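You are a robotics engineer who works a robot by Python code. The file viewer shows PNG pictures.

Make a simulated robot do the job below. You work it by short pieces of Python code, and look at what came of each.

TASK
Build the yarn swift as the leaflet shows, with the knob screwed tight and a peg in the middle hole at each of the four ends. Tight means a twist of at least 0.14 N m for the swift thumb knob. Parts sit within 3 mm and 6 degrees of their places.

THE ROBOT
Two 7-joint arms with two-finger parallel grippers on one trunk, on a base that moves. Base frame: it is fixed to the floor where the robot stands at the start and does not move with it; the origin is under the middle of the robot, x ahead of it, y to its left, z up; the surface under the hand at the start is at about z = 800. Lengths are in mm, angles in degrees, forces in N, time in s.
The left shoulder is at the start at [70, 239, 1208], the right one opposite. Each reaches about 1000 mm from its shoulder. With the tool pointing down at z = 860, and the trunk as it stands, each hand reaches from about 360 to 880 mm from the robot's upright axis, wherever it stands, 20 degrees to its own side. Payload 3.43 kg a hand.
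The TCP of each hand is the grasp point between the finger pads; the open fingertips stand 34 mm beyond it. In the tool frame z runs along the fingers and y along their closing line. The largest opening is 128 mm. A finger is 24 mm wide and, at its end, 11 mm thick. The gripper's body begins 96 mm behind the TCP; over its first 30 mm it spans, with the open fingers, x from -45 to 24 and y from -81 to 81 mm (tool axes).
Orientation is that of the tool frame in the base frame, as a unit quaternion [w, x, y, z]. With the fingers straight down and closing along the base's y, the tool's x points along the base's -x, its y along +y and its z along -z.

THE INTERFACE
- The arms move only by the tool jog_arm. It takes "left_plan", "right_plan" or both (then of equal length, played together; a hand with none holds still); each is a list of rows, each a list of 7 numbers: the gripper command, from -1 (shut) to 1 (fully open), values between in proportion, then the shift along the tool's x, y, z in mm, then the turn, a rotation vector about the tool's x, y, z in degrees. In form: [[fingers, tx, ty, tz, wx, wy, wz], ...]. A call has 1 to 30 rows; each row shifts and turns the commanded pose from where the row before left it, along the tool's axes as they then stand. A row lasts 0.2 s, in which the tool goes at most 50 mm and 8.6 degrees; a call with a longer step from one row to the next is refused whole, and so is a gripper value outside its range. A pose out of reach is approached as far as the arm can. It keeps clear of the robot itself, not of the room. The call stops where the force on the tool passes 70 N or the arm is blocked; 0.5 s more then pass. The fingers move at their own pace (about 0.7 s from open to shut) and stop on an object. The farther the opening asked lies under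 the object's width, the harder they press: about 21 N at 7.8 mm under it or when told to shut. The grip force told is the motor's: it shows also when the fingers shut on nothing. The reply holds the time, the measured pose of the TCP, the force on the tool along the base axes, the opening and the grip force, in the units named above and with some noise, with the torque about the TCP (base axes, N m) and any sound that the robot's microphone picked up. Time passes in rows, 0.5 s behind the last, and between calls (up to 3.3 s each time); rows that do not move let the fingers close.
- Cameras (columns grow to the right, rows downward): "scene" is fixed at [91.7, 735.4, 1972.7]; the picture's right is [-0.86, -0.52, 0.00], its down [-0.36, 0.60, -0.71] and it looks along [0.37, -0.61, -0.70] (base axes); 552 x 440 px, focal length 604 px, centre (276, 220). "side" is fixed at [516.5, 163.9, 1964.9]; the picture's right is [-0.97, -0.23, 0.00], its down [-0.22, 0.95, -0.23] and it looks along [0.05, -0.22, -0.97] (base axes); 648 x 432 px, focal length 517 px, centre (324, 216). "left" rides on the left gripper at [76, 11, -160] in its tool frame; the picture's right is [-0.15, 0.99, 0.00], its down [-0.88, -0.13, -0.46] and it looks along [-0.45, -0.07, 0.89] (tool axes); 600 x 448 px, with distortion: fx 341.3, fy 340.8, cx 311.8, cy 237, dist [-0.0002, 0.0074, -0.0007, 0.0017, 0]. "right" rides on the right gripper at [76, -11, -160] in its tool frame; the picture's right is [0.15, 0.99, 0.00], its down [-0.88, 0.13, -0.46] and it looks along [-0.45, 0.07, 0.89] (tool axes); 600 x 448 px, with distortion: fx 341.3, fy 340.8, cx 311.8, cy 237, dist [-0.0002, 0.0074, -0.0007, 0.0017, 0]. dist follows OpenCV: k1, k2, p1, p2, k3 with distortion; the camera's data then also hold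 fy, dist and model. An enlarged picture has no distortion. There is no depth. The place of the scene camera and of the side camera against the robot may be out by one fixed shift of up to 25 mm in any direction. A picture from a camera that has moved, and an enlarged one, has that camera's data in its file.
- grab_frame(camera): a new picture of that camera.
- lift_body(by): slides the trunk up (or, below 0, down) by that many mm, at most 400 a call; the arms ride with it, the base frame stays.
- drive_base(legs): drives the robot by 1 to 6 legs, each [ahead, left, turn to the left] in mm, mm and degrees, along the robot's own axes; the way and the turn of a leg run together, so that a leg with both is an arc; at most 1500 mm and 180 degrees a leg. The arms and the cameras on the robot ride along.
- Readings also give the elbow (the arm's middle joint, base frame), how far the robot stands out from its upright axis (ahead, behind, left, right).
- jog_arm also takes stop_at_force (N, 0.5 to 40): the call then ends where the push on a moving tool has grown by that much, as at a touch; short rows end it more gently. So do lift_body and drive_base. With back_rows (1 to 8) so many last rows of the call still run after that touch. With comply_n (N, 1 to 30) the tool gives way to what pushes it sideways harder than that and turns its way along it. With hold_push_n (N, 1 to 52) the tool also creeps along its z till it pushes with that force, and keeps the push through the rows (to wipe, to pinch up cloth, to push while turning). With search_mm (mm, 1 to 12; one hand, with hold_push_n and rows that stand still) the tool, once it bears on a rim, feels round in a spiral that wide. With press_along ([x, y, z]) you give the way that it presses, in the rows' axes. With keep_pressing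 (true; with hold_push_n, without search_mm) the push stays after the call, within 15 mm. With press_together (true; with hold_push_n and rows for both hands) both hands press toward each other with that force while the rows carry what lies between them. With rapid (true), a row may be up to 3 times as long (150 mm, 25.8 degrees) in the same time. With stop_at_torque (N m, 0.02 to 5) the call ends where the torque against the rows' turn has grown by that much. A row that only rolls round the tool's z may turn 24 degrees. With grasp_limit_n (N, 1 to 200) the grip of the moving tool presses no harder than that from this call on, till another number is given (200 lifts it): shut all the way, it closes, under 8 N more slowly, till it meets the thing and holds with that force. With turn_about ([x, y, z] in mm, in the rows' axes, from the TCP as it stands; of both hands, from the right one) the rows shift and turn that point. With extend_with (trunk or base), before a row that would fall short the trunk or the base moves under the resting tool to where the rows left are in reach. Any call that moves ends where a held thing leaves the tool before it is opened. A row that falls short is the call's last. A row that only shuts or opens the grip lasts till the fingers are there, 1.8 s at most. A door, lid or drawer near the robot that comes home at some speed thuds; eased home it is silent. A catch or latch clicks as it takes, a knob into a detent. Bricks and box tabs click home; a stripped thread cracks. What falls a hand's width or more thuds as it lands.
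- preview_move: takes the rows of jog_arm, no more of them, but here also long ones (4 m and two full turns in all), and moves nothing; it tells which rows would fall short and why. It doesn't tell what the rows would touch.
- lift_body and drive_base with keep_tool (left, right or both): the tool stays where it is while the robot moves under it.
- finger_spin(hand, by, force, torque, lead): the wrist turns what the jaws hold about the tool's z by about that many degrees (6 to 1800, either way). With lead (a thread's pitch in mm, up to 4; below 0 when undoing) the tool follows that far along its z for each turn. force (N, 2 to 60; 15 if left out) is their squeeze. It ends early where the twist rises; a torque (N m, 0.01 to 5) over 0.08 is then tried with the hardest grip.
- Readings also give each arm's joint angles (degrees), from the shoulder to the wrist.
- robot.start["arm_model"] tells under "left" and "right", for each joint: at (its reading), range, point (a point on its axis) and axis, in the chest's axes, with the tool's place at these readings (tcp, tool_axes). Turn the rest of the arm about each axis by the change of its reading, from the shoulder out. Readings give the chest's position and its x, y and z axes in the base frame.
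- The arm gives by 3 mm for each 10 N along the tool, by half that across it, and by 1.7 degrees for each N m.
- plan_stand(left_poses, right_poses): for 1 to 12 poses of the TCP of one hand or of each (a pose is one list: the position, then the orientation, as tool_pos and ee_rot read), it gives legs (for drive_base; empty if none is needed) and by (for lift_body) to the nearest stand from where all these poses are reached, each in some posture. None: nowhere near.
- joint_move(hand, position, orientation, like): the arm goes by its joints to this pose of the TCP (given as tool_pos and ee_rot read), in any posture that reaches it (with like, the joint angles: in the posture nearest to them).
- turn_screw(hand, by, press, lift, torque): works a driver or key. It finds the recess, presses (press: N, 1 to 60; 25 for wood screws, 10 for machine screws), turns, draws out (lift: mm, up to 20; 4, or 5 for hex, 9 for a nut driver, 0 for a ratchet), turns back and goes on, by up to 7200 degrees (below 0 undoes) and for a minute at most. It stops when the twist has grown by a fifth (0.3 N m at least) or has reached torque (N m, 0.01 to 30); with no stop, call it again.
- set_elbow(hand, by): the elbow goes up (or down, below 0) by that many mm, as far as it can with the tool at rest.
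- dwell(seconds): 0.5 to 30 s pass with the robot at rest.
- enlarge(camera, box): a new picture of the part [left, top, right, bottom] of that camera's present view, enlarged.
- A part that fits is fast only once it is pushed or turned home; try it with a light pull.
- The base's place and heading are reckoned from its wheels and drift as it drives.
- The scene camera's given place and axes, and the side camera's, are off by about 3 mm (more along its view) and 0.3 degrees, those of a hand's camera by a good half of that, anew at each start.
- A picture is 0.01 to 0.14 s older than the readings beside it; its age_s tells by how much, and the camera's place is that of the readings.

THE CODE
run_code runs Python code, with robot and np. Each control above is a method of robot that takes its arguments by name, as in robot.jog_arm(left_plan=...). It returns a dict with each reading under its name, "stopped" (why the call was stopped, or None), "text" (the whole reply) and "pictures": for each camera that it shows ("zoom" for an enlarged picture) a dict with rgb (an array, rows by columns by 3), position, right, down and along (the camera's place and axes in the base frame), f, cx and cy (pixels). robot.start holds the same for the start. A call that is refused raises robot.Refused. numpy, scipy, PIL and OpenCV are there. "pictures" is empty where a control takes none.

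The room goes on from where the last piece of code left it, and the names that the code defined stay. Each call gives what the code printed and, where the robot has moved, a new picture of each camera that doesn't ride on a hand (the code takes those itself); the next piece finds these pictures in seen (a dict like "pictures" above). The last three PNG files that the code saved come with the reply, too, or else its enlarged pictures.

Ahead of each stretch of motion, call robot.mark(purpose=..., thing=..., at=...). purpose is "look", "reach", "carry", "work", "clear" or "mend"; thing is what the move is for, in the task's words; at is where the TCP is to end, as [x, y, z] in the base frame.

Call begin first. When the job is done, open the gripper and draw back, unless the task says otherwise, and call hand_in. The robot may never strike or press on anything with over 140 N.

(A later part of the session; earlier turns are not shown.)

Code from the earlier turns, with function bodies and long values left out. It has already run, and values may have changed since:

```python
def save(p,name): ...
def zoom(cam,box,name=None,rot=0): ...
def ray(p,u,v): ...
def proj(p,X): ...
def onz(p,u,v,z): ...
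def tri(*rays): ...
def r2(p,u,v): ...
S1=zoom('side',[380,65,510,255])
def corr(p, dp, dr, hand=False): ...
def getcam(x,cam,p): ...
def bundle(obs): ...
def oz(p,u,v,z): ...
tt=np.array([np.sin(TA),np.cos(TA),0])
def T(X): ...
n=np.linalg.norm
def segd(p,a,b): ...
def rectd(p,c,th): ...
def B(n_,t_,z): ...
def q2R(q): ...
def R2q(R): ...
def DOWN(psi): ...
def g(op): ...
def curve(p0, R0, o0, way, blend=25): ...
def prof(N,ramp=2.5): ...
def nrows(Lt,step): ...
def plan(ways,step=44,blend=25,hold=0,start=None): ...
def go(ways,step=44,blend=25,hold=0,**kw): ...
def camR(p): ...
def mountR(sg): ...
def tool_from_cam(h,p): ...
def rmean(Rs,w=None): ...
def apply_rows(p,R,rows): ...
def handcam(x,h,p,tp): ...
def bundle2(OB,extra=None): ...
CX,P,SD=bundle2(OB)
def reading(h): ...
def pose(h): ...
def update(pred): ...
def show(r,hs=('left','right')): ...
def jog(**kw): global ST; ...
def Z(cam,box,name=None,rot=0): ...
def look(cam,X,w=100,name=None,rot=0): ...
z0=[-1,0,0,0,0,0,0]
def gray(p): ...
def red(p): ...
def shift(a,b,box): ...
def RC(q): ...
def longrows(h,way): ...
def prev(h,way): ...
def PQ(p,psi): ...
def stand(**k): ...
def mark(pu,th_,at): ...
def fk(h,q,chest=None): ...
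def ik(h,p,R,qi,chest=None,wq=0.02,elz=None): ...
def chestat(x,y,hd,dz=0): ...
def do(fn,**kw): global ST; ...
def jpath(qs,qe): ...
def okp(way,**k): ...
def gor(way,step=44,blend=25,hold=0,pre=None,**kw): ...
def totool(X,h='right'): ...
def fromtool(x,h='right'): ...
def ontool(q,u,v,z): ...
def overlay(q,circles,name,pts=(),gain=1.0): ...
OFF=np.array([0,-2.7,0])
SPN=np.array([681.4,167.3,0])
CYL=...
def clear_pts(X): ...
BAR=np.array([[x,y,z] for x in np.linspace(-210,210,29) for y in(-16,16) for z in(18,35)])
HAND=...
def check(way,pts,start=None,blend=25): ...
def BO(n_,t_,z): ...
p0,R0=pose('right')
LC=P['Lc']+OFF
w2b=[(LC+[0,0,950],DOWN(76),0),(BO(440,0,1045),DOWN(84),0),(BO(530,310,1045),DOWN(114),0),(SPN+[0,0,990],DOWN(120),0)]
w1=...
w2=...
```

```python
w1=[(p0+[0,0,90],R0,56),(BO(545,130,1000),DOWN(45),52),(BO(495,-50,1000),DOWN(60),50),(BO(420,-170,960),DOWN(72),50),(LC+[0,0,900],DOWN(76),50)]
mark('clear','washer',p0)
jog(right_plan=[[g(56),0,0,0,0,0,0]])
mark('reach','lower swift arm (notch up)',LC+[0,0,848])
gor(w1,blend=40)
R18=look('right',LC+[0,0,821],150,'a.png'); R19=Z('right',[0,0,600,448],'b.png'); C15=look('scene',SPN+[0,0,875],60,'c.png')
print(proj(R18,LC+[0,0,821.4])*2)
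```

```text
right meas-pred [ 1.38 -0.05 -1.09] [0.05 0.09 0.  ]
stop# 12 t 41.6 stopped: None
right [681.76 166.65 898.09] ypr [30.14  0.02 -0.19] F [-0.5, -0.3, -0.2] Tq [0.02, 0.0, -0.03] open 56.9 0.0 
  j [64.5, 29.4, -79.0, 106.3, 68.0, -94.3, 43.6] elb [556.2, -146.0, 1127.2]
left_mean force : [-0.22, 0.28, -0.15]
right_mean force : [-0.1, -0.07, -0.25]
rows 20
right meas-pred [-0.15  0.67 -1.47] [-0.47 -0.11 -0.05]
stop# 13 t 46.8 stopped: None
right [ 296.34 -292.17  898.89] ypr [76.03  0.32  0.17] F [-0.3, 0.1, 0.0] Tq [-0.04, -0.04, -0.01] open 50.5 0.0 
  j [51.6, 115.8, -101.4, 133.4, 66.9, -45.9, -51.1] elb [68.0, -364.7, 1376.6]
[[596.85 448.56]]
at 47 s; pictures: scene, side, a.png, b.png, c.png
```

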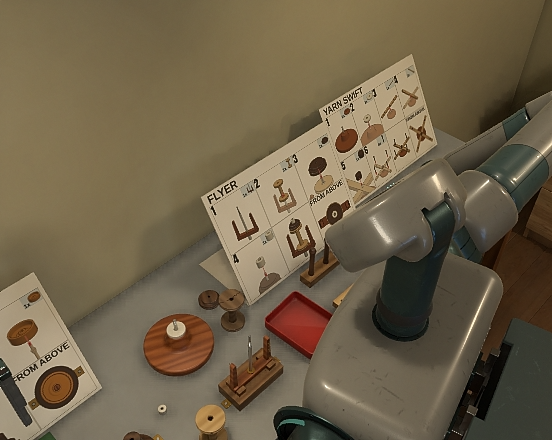

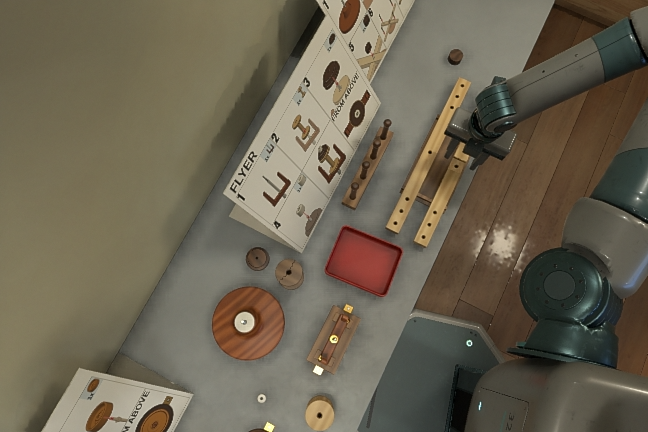

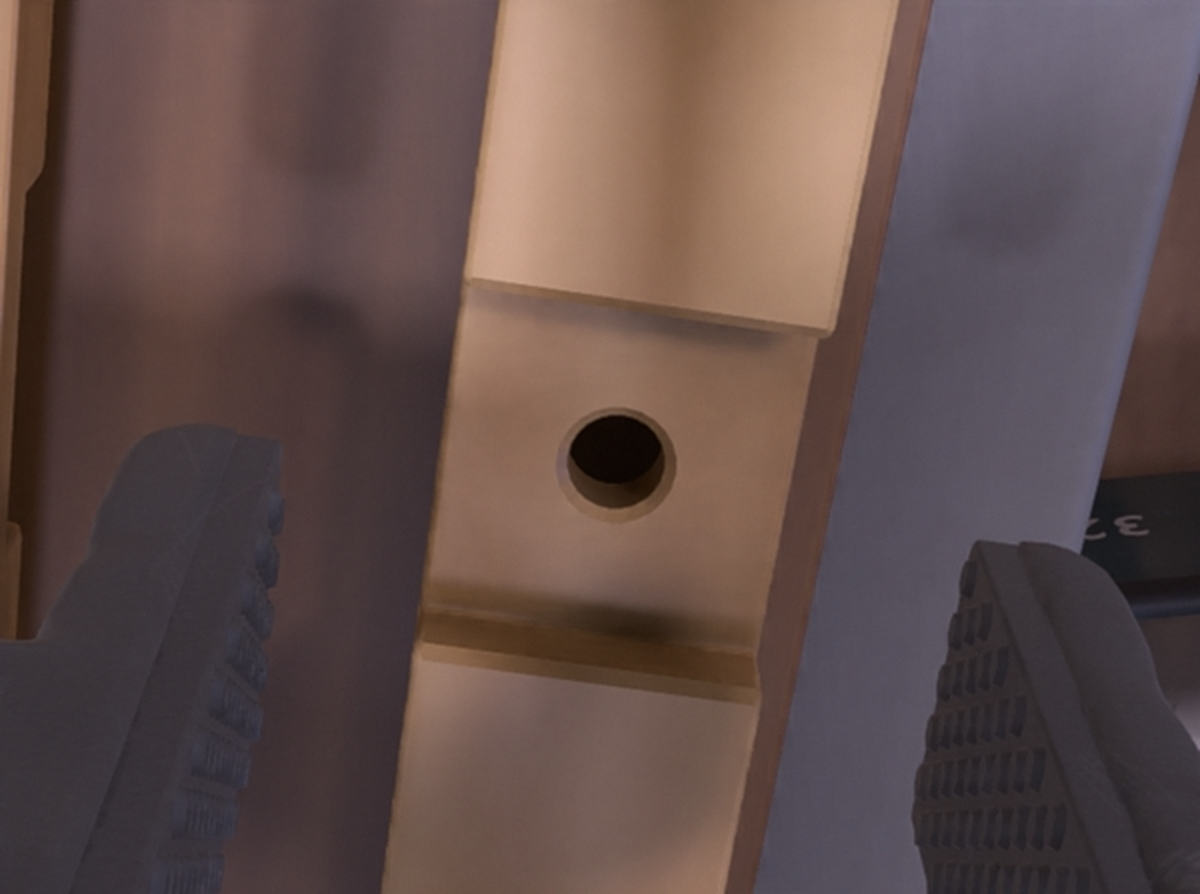

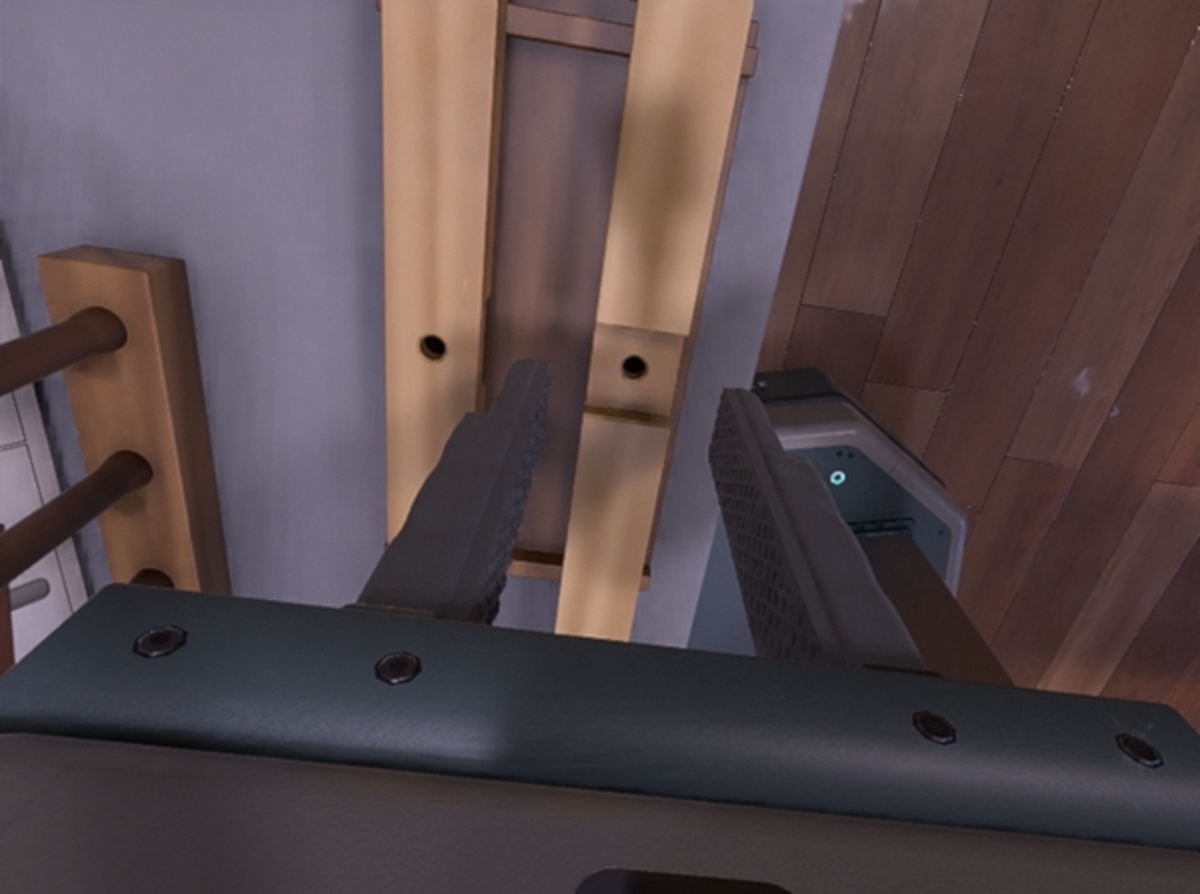

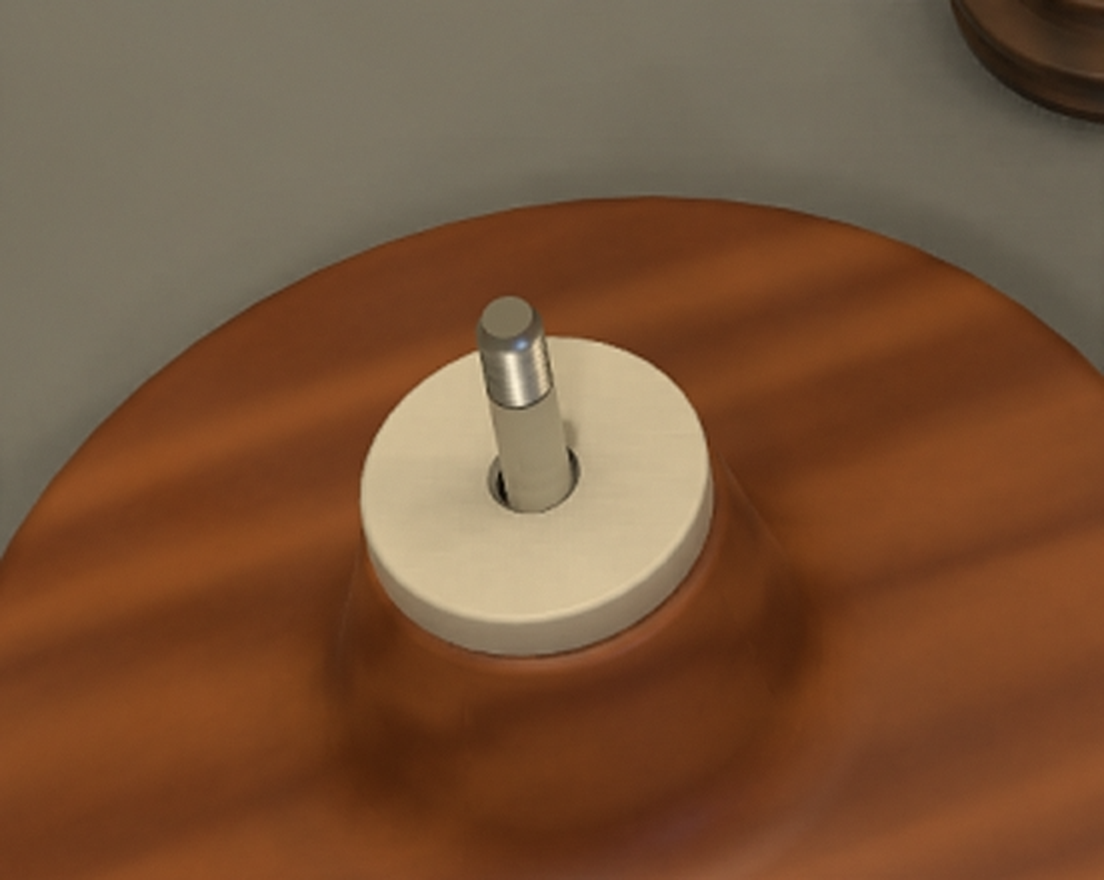

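```python
lc=oz(R18,617,464,821.4); print(lc,lc-P['Lc'],'Uc',oz(R19,433,347,829.9)-P['Uc'])
def ang(a,b): d=np.array(b)-a; return np.degrees(np.arctan2(d[1],d[0]))
print('dir',ang(oz(R18,500,0,829.9),oz(R18,385,880,829.9)),ang(oz(R19,636,0,829.9),oz(R19,556,630,829.9)))
print('notch',n(oz(R18,469,279,829.9)-oz(R18,415,657,829.9)),'width',n(oz(R18,469,279,829.9)-oz(R18,833,331,829.9)))
print(tri(r2(R18,617,464),(lambda o,d:(o+OFF,d))(*r2(getcam(CX,'side',S1),700,461))))
GL=np.r_[lc[:2],848.2]
w2=[(GL+[0,0,55],DOWN(76),0),(BO(420,-170,975),DOWN(74),0),(BO(510,-40,1000),DOWN(72),0),(BO(540,130,1000),DOWN(74),0),(BO(542,270,1000),DOWN(80),0),(BO(545,345,1000),DOWN(98),0),(BO(575,352,1000),DOWN(118),0),(SPN+[0,0,985],DOWN(120),0)]
print(check(w2,np.r_[BAR,HAND],(GL,DOWN(76)),blend=40))
pl=plan({'right':w2},blend=40,start={'right':(GL,DOWN(76))})['right_plan']; print(len(pl))
print(robot.preview_move(right_plan=longrows('right',[(GL,DOWN(76),0)])+pl)['text'])
```

```text
[ 294.77 -291.05  821.4 ] [-1.68 -1.07  0.01] Uc [-1.82 -1.18 -0.04]
dir 75.97954575346552 76.16952757497114
notch 34.97526171416593 width 31.351970101664154
(array([ 295.73, -291.85,  822.87]), [1.03, 1.03])
{(437, 226): 59, (437, 322): 60, (437, 276): 57, (543, -201): 50, (543, -146): 49, (543, -91): 43, (543, -36): 46, 'flyerL': 33, 'wall': 64}
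23
every row is in reach
at 47 s; pictures: scene, side
```

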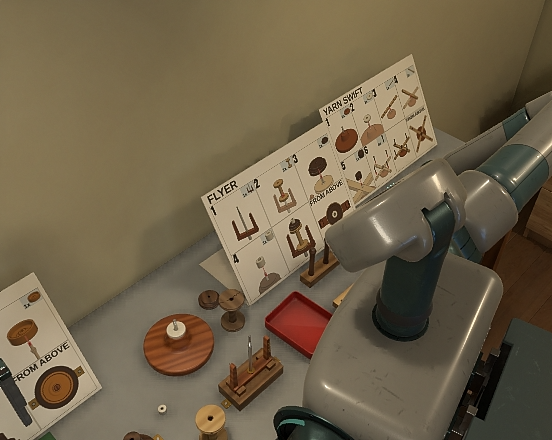

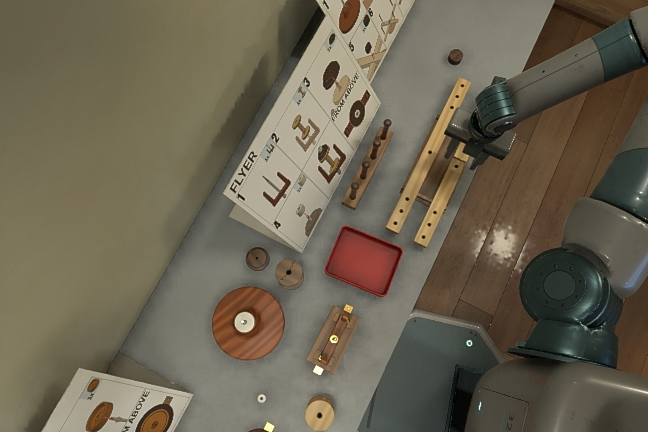

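```python
GL[2]=847.6
pl=plan({'right':[(GL,DOWN(76.05),44)]},step=22,hold=1); pl['right_plan'].append(z0); jog(**pl)
R20=look('right',np.r_[lc[:2],821],160,'a.png'); S12=look('side',lc,100,'b.png')
```

```text
right meas-pred [ 0.33 -0.82 -0.57] [ 0.01 -0.18  0.06]
stop# 14 t 48.5 stopped: None
right [ 294.93 -291.46  847.31] ypr [76.02 -0.03  0.09] F [0.5, 0.1, -0.1] Tq [0.05, 0.0, -0.02] open 31.6 21.0 
  j [51.6, 109.8, -108.9, 129.4, 57.6, -40.5, -43.8] elb [102.9, -379.1, 1351.2]
left_mean force : [-0.1, -0.07, -0.07]
right_mean force : [0.45, -0.09, 0.18]
at 49 s; pictures: scene, side, a.png, b.png
```

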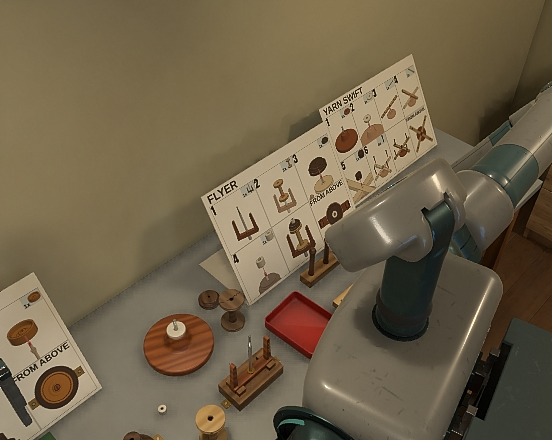

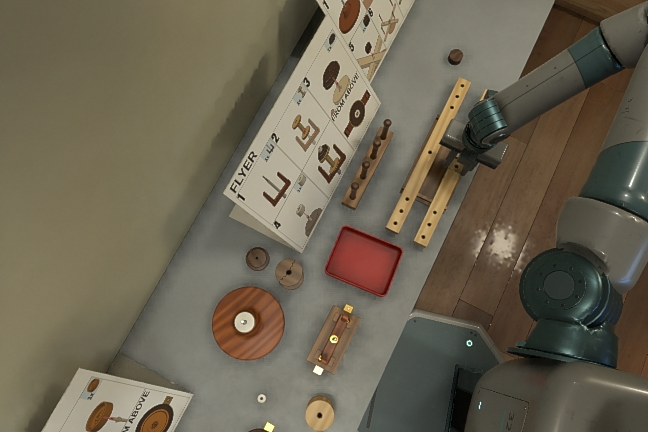

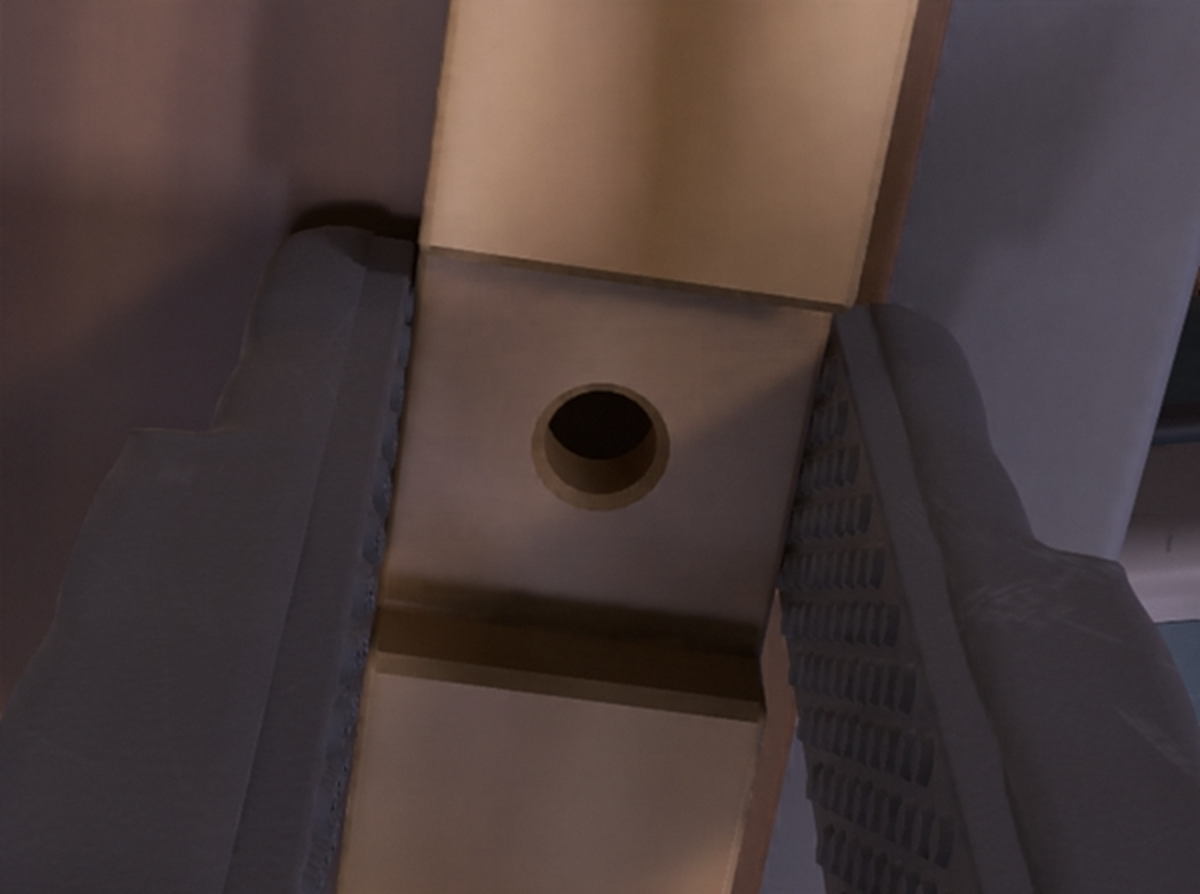

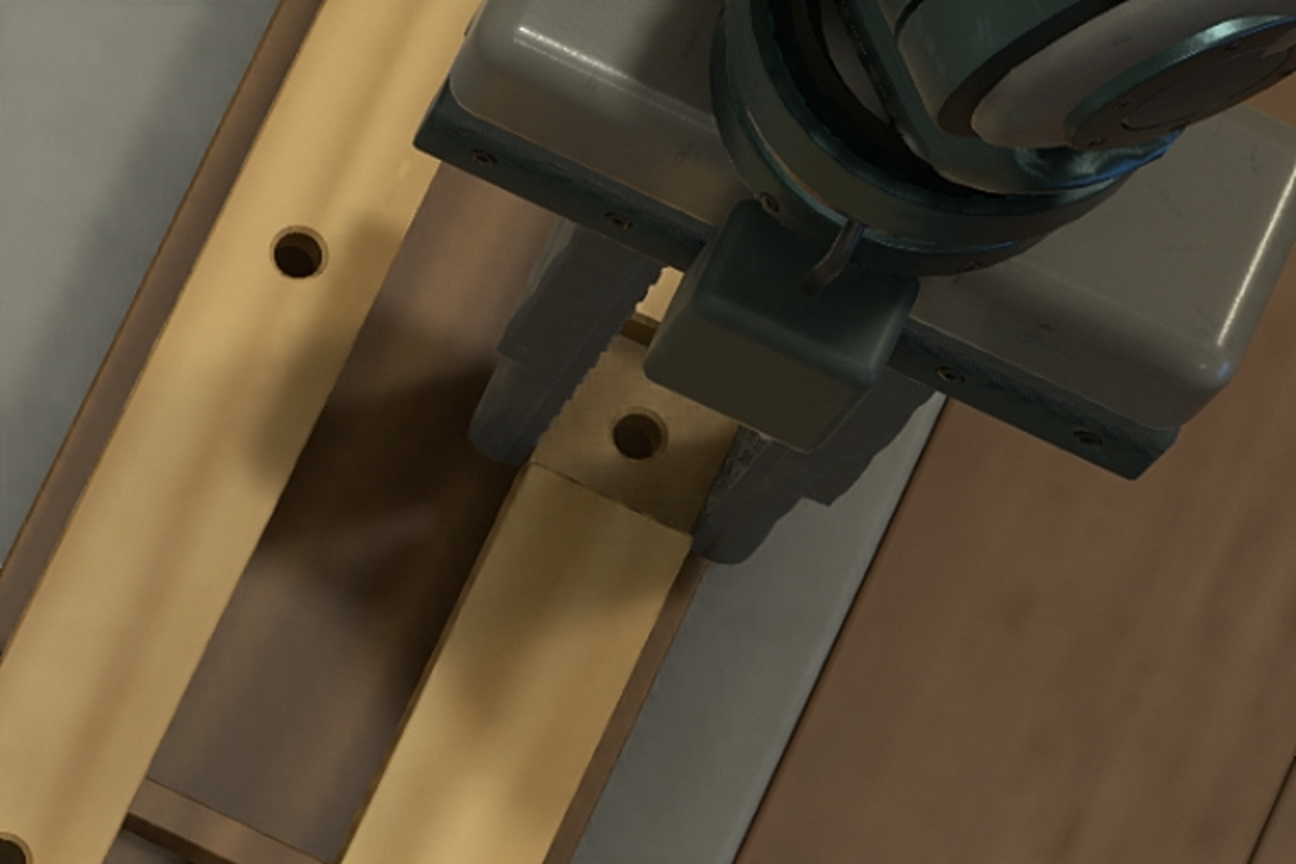

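```python
lt=ontool(R20,600,446,847.3-821.4); print(lt)
mark('carry','lower swift arm (notch up)',SPN+[0,0,903])
p0,R0=pose('right')
gor([(p0+[0,0,45],DOWN(76),0)],step=20)
R21=look('right',fromtool(lt),160); overlay(R21,[(fromtool(lt),5.5)],'a.png',gain=1.3)
```

```text
[ 0.01  0.04 25.9 ]
rows 4
right meas-pred [ 0.65 -0.72 -1.47] [ 0.01 -0.15  0.01]
stop# 15 t 49.7 stopped: None
right [ 295.26 -291.82  891.58] ypr [75.99 -0.02  0.07] F [-0.9, -0.5, -0.4] Tq [0.0, -0.01, -0.02] open 31.6 21.3 
  j [51.5, 115.4, -102.6, 133.2, 65.0, -44.8, -49.8] elb [74.1, -363.8, 1376.5]
at 50 s; pictures: scene, side, a.png
```

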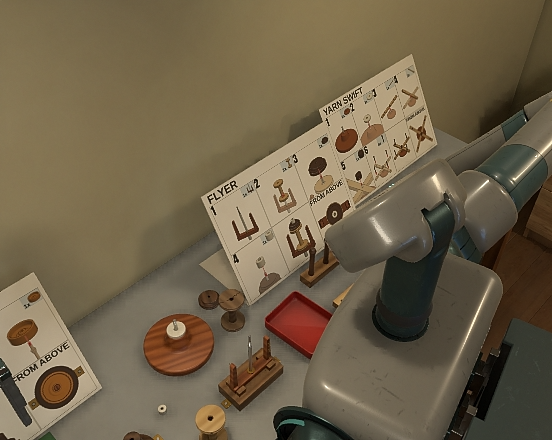

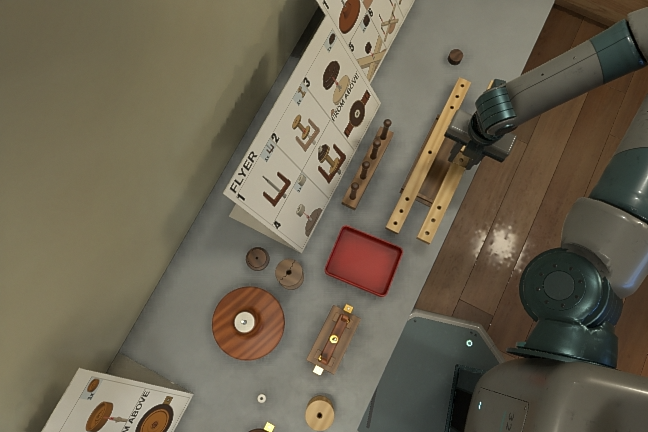

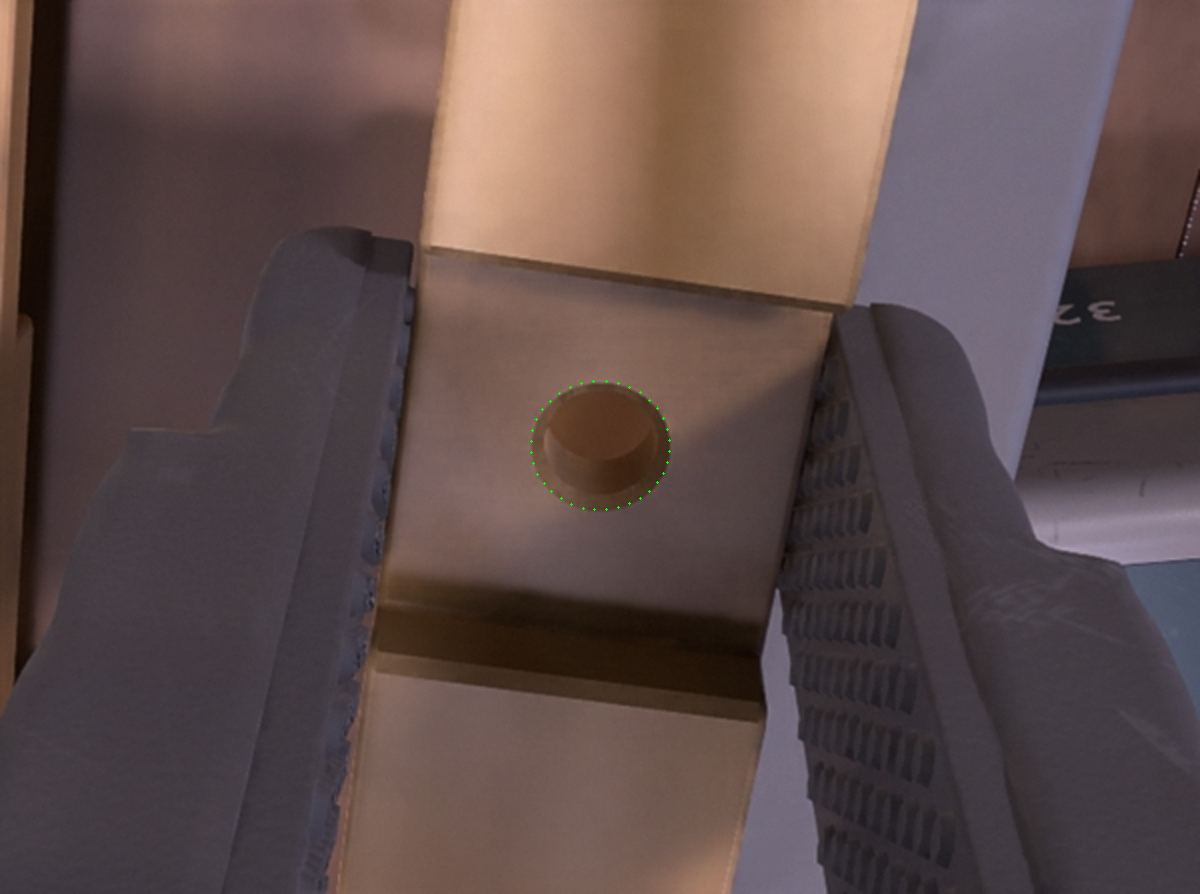

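```python
w=w2[1:-1]+[(SPN+[0,0,990],DOWN(120),0),(SPN+[0,0,940],DOWN(120),0)]
print(check(w,np.r_[BAR,HAND],blend=35))
gor(w,step=40,blend=35)
R22=look('right',SPN+[0,0,890],150); overlay(R22,[(fromtool(lt),5.5),(SPN+[0,0,901.5],3),(SPN+[0,0,868],21)],'a.png',gain=1.5)
C16=look('scene',SPN+[0,0,895],60); overlay(C16,[(fromtool(lt)-OFF,5.5)],'b.png',gain=1.3)
look('side',SPN+[0,0,890],320,'c.png'); print(fromtool(lt))
```

```text
{(584.5, 195.3): 68, (396.8, 419.6): 54, (437, 226): 59, (437, 322): 60, (437, 276): 57, (476, 551): 47, (543, -201): 50, (543, -146): 49, (543, -91): 43, (543, -36): 46, 'flyerL': 33, 'wall': 64}
rows 25
right meas-pred [-0.59  1.73  0.94] [ 0.15  0.11 -0.11]
stop# 16 t 55.6 stopped: None
right [680.96 168.6  940.7 ] ypr [120.08  -0.14  -0.01] F [0.4, 0.9, -1.0] Tq [-0.01, 0.02, -0.03] open 31.6 20.5 
  j [73.8, 30.3, -85.3, 108.9, 75.3, -91.0, -42.5] elb [572.1, -155.1, 1183.7]
[680.99 168.56 914.8 ]
at 56 s; pictures: scene, side, a.png, b.png, c.png
```

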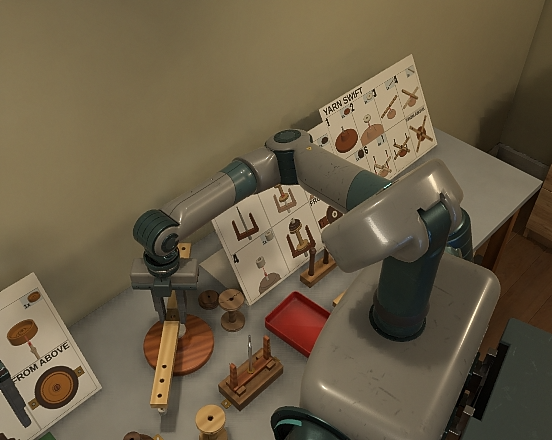

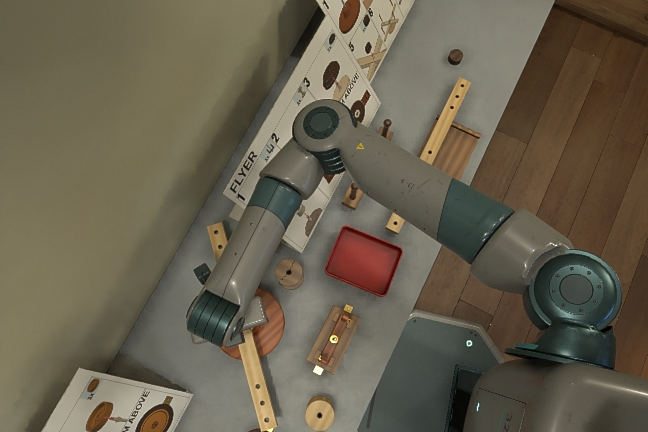

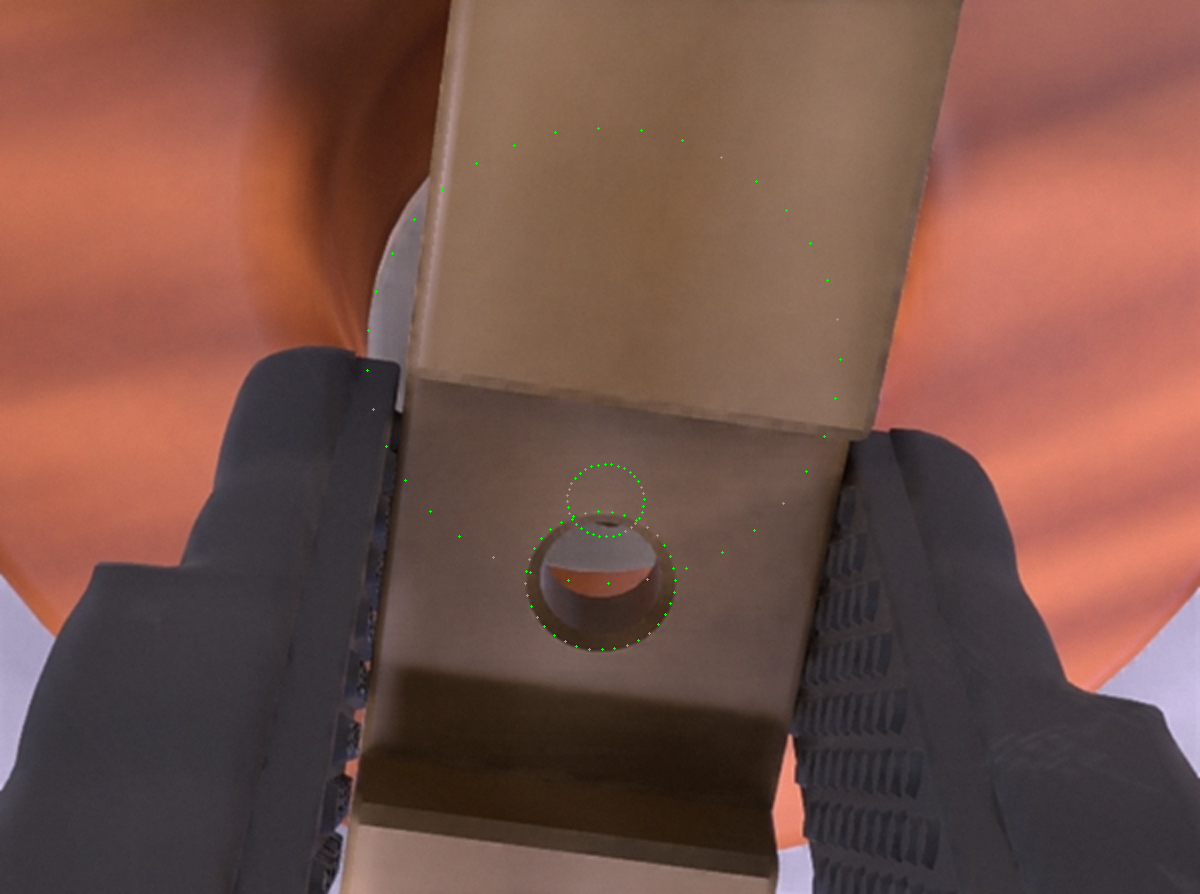

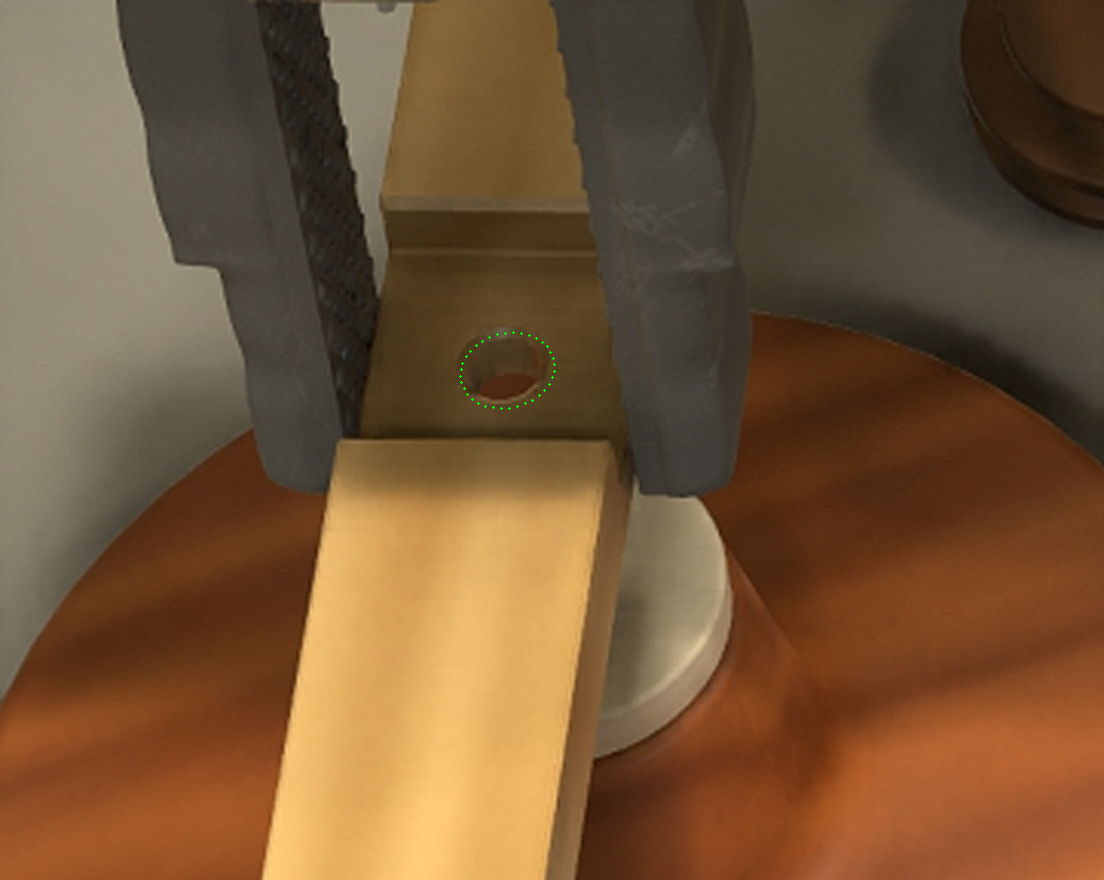

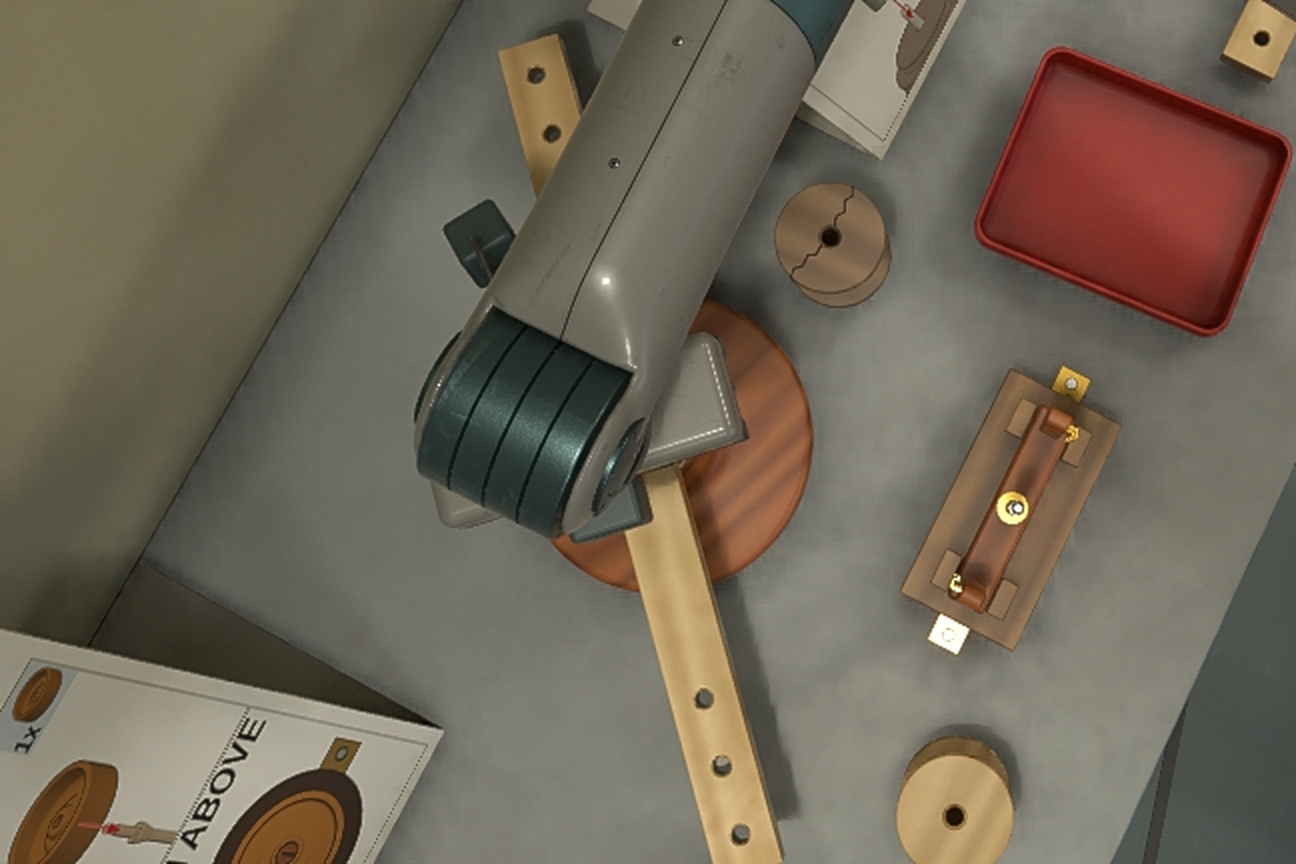

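```python
p0,R0=pose('right'); R0=DOWN(120); xy=p0[:2]+[0.6,-1.55]
gor([(np.r_[xy,937],R0,0),(np.r_[xy,900.8],R0,0)],step=5,blend=0,hold=2,stop_at_force=5)
R23=look('right',SPN+[0,0,885],150,'a.png'); C17=look('scene',SPN+[0,0,880],60,'b.png')
```

```text
rows 13
stop# 17 t 58.6 stopped: stopped in row 13 (right hand): the force on the tool changed by as much as was asked; the commanded pose now lies on the row's line, as far along as the tool got
right [681.84 166.07 904.69] ypr [120.12  -0.17   0.02] F [0.4, 0.4, -0.6] Tq [0.04, 0.05, 0.0] open 31.6 20.6 
  j [70.7, 30.2, -86.8, 107.0, 71.9, -88.4, -43.8] elb [564.4, -155.1, 1161.9]
left_mean force : [-0.47, -0.33, -0.1]
right_mean force : [1.38, 1.72, 3.71]
stopped in row 13 (right hand) : the force on the tool changed by as much as was asked; the commanded pose now lies on the row's line, as far along as the tool got
at 59 s; pictures: scene, side, a.png, b.png
```

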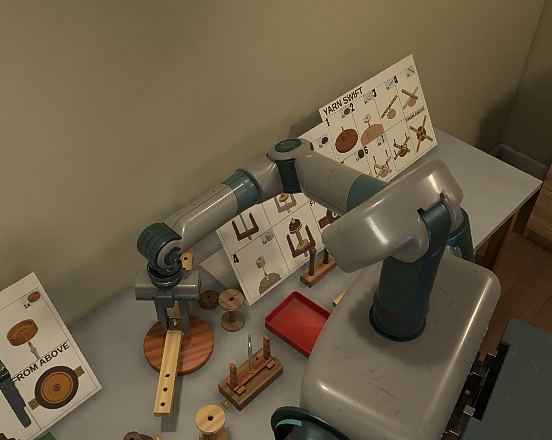

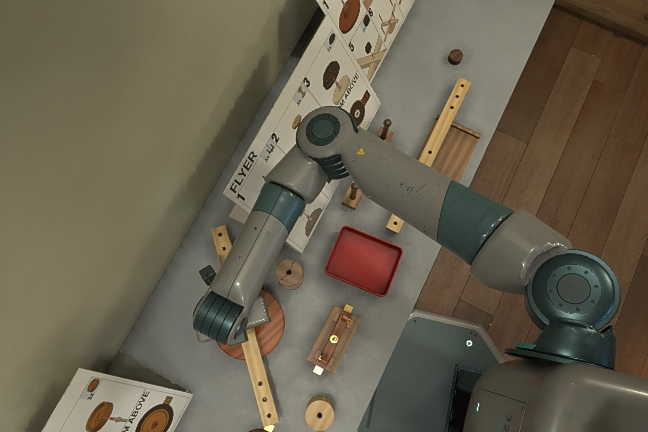

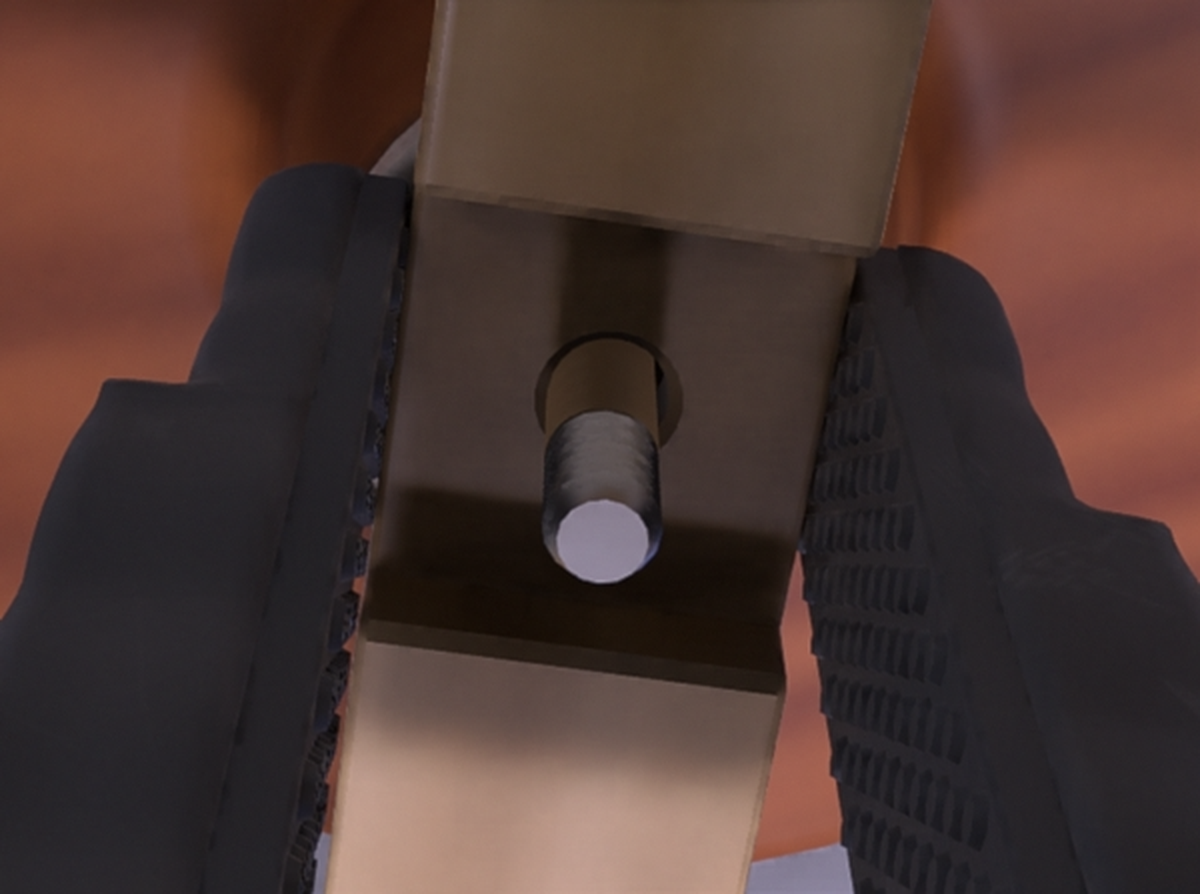

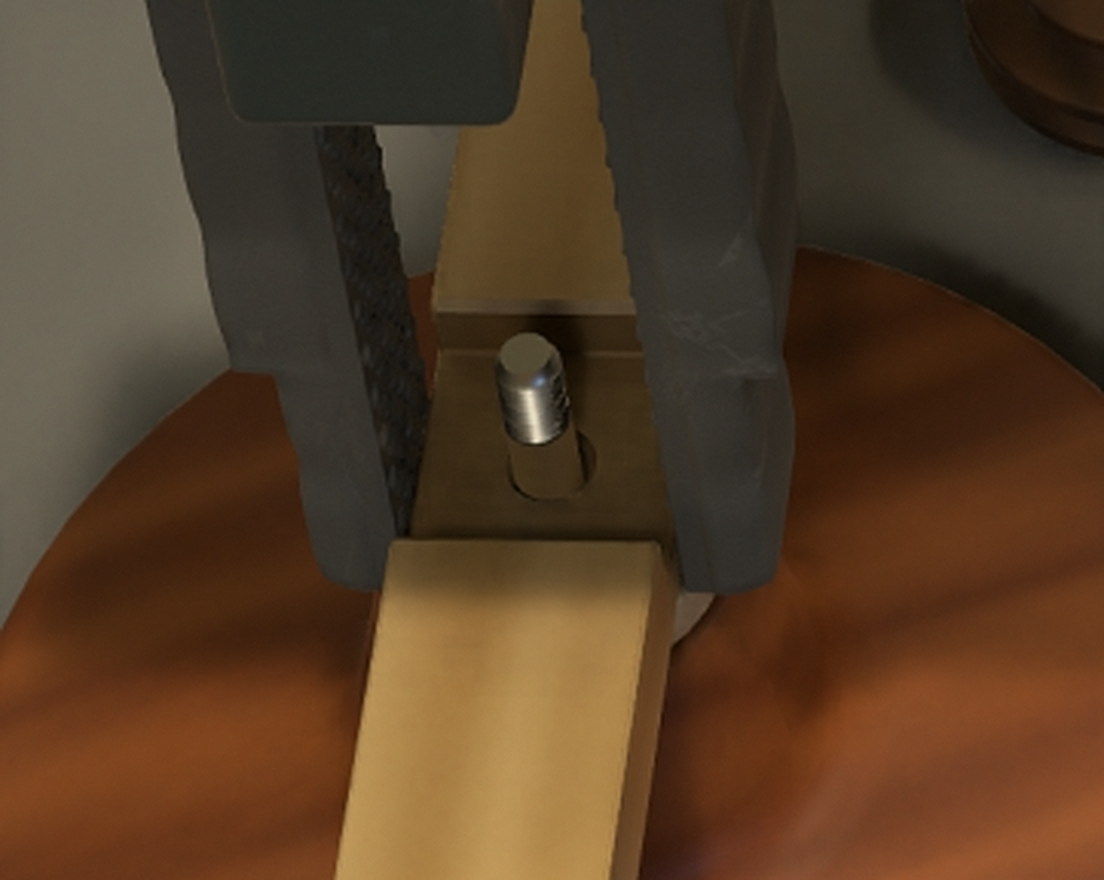

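```python
p0,R0=pose('right'); UC=P['Uc']+[-1.8,-1.3,0]; UC[2]=0; GU=UC+31*tt
w1=[(p0+[0,0,85],R0,48),(BO(545,130,1000),DOWN(100),48),(BO(490,-60,1000),DOWN(82),48),(GU+[4,8,950],DOWN(76),48),(GU+[0,0,895],DOWN(76),48)]
TU=SPN-DOWN(30).apply([31,0,0])
w2=[(GU+[0,0,950],DOWN(76),0),(BO(505,-40,1000),DOWN(73),0),(BO(545,130,1005),DOWN(72),0),(BO(590,280,1005),DOWN(55),0),(TU+[0,0,1000],DOWN(30),0),(TU+[0,0,940],DOWN(30),0)]
print(check(w1,HAND,blend=40)); print(check(w2+[(TU+[0,0,900],DOWN(30),0)],np.r_[BAR+[31,0,-2],HAND],(GU+[0,0,845],DOWN(76)),blend=35))
print(prev('right',w1+[(GU+[0,0,845],DOWN(76),0)]+w2))
mark('clear','lower swift arm (notch up)',p0)
jog(right_plan=[[g(46),0,0,0,0,0,0]])
mark('reach','upper swift arm (notch down)',GU+[0,0,845])
gor(w1,blend=40)
R24=look('right',UC+[0,0,830],150,'a.png'); S13=look('side',SPN+[0,0,885],330,'b.png'); C18=look('scene',SPN+[0,0,875],60,'c.png')
print(proj(R24,UC+[0,0,829.9])*2)
```

```text
{(584.5, 195.3): 65, (543, -201): 63, (543, -146): 43, (543, -91): 40, (543, -36): 47}
{(584.5, 195.3): 25, (437, 226): 23, (437, 276): 68, (543, -201): 40, (543, -146): 39, (543, -91): 34, (543, -36): 42, 'leaf3': 32, 'wall': 59}
every row is in reach
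right meas-pred [-0.06  1.05 -1.04] [-0.09  0.1   0.03]
stop# 18 t 59.2 stopped: None
right [681.81 166.6  904.17] ypr [120.11  -0.16  -0.05] F [0.1, -0.8, -0.1] Tq [0.01, 0.02, 0.02] open 45.8 0.0 
  j [70.8, 30.1, -86.8, 106.8, 72.0, -88.5, -43.8] elb [567.3, -155.0, 1162.1]
left_mean force : [0.0, -0.05, -0.1]
right_mean force : [0.03, -0.61, -0.49]
rows 19
right meas-pred [ 0.7  -2.04 -2.02] [ 0.03 -0.26 -0.18]
stop# 19 t 64.3 stopped: None
right [ 370.69 -279.79  893.48] ypr [76.13 -0.07  0.18] F [-0.3, -0.1, -0.5] Tq [-0.03, 0.02, -0.02] open 48.7 0.0 
  j [60.0, 107.0, -99.7, 130.4, 69.7, -55.2, -47.4] elb [117.9, -385.7, 1332.2]
[[600.23 448.7 ]]
at 64 s; pictures: scene, side, a.png, b.png, c.png
```

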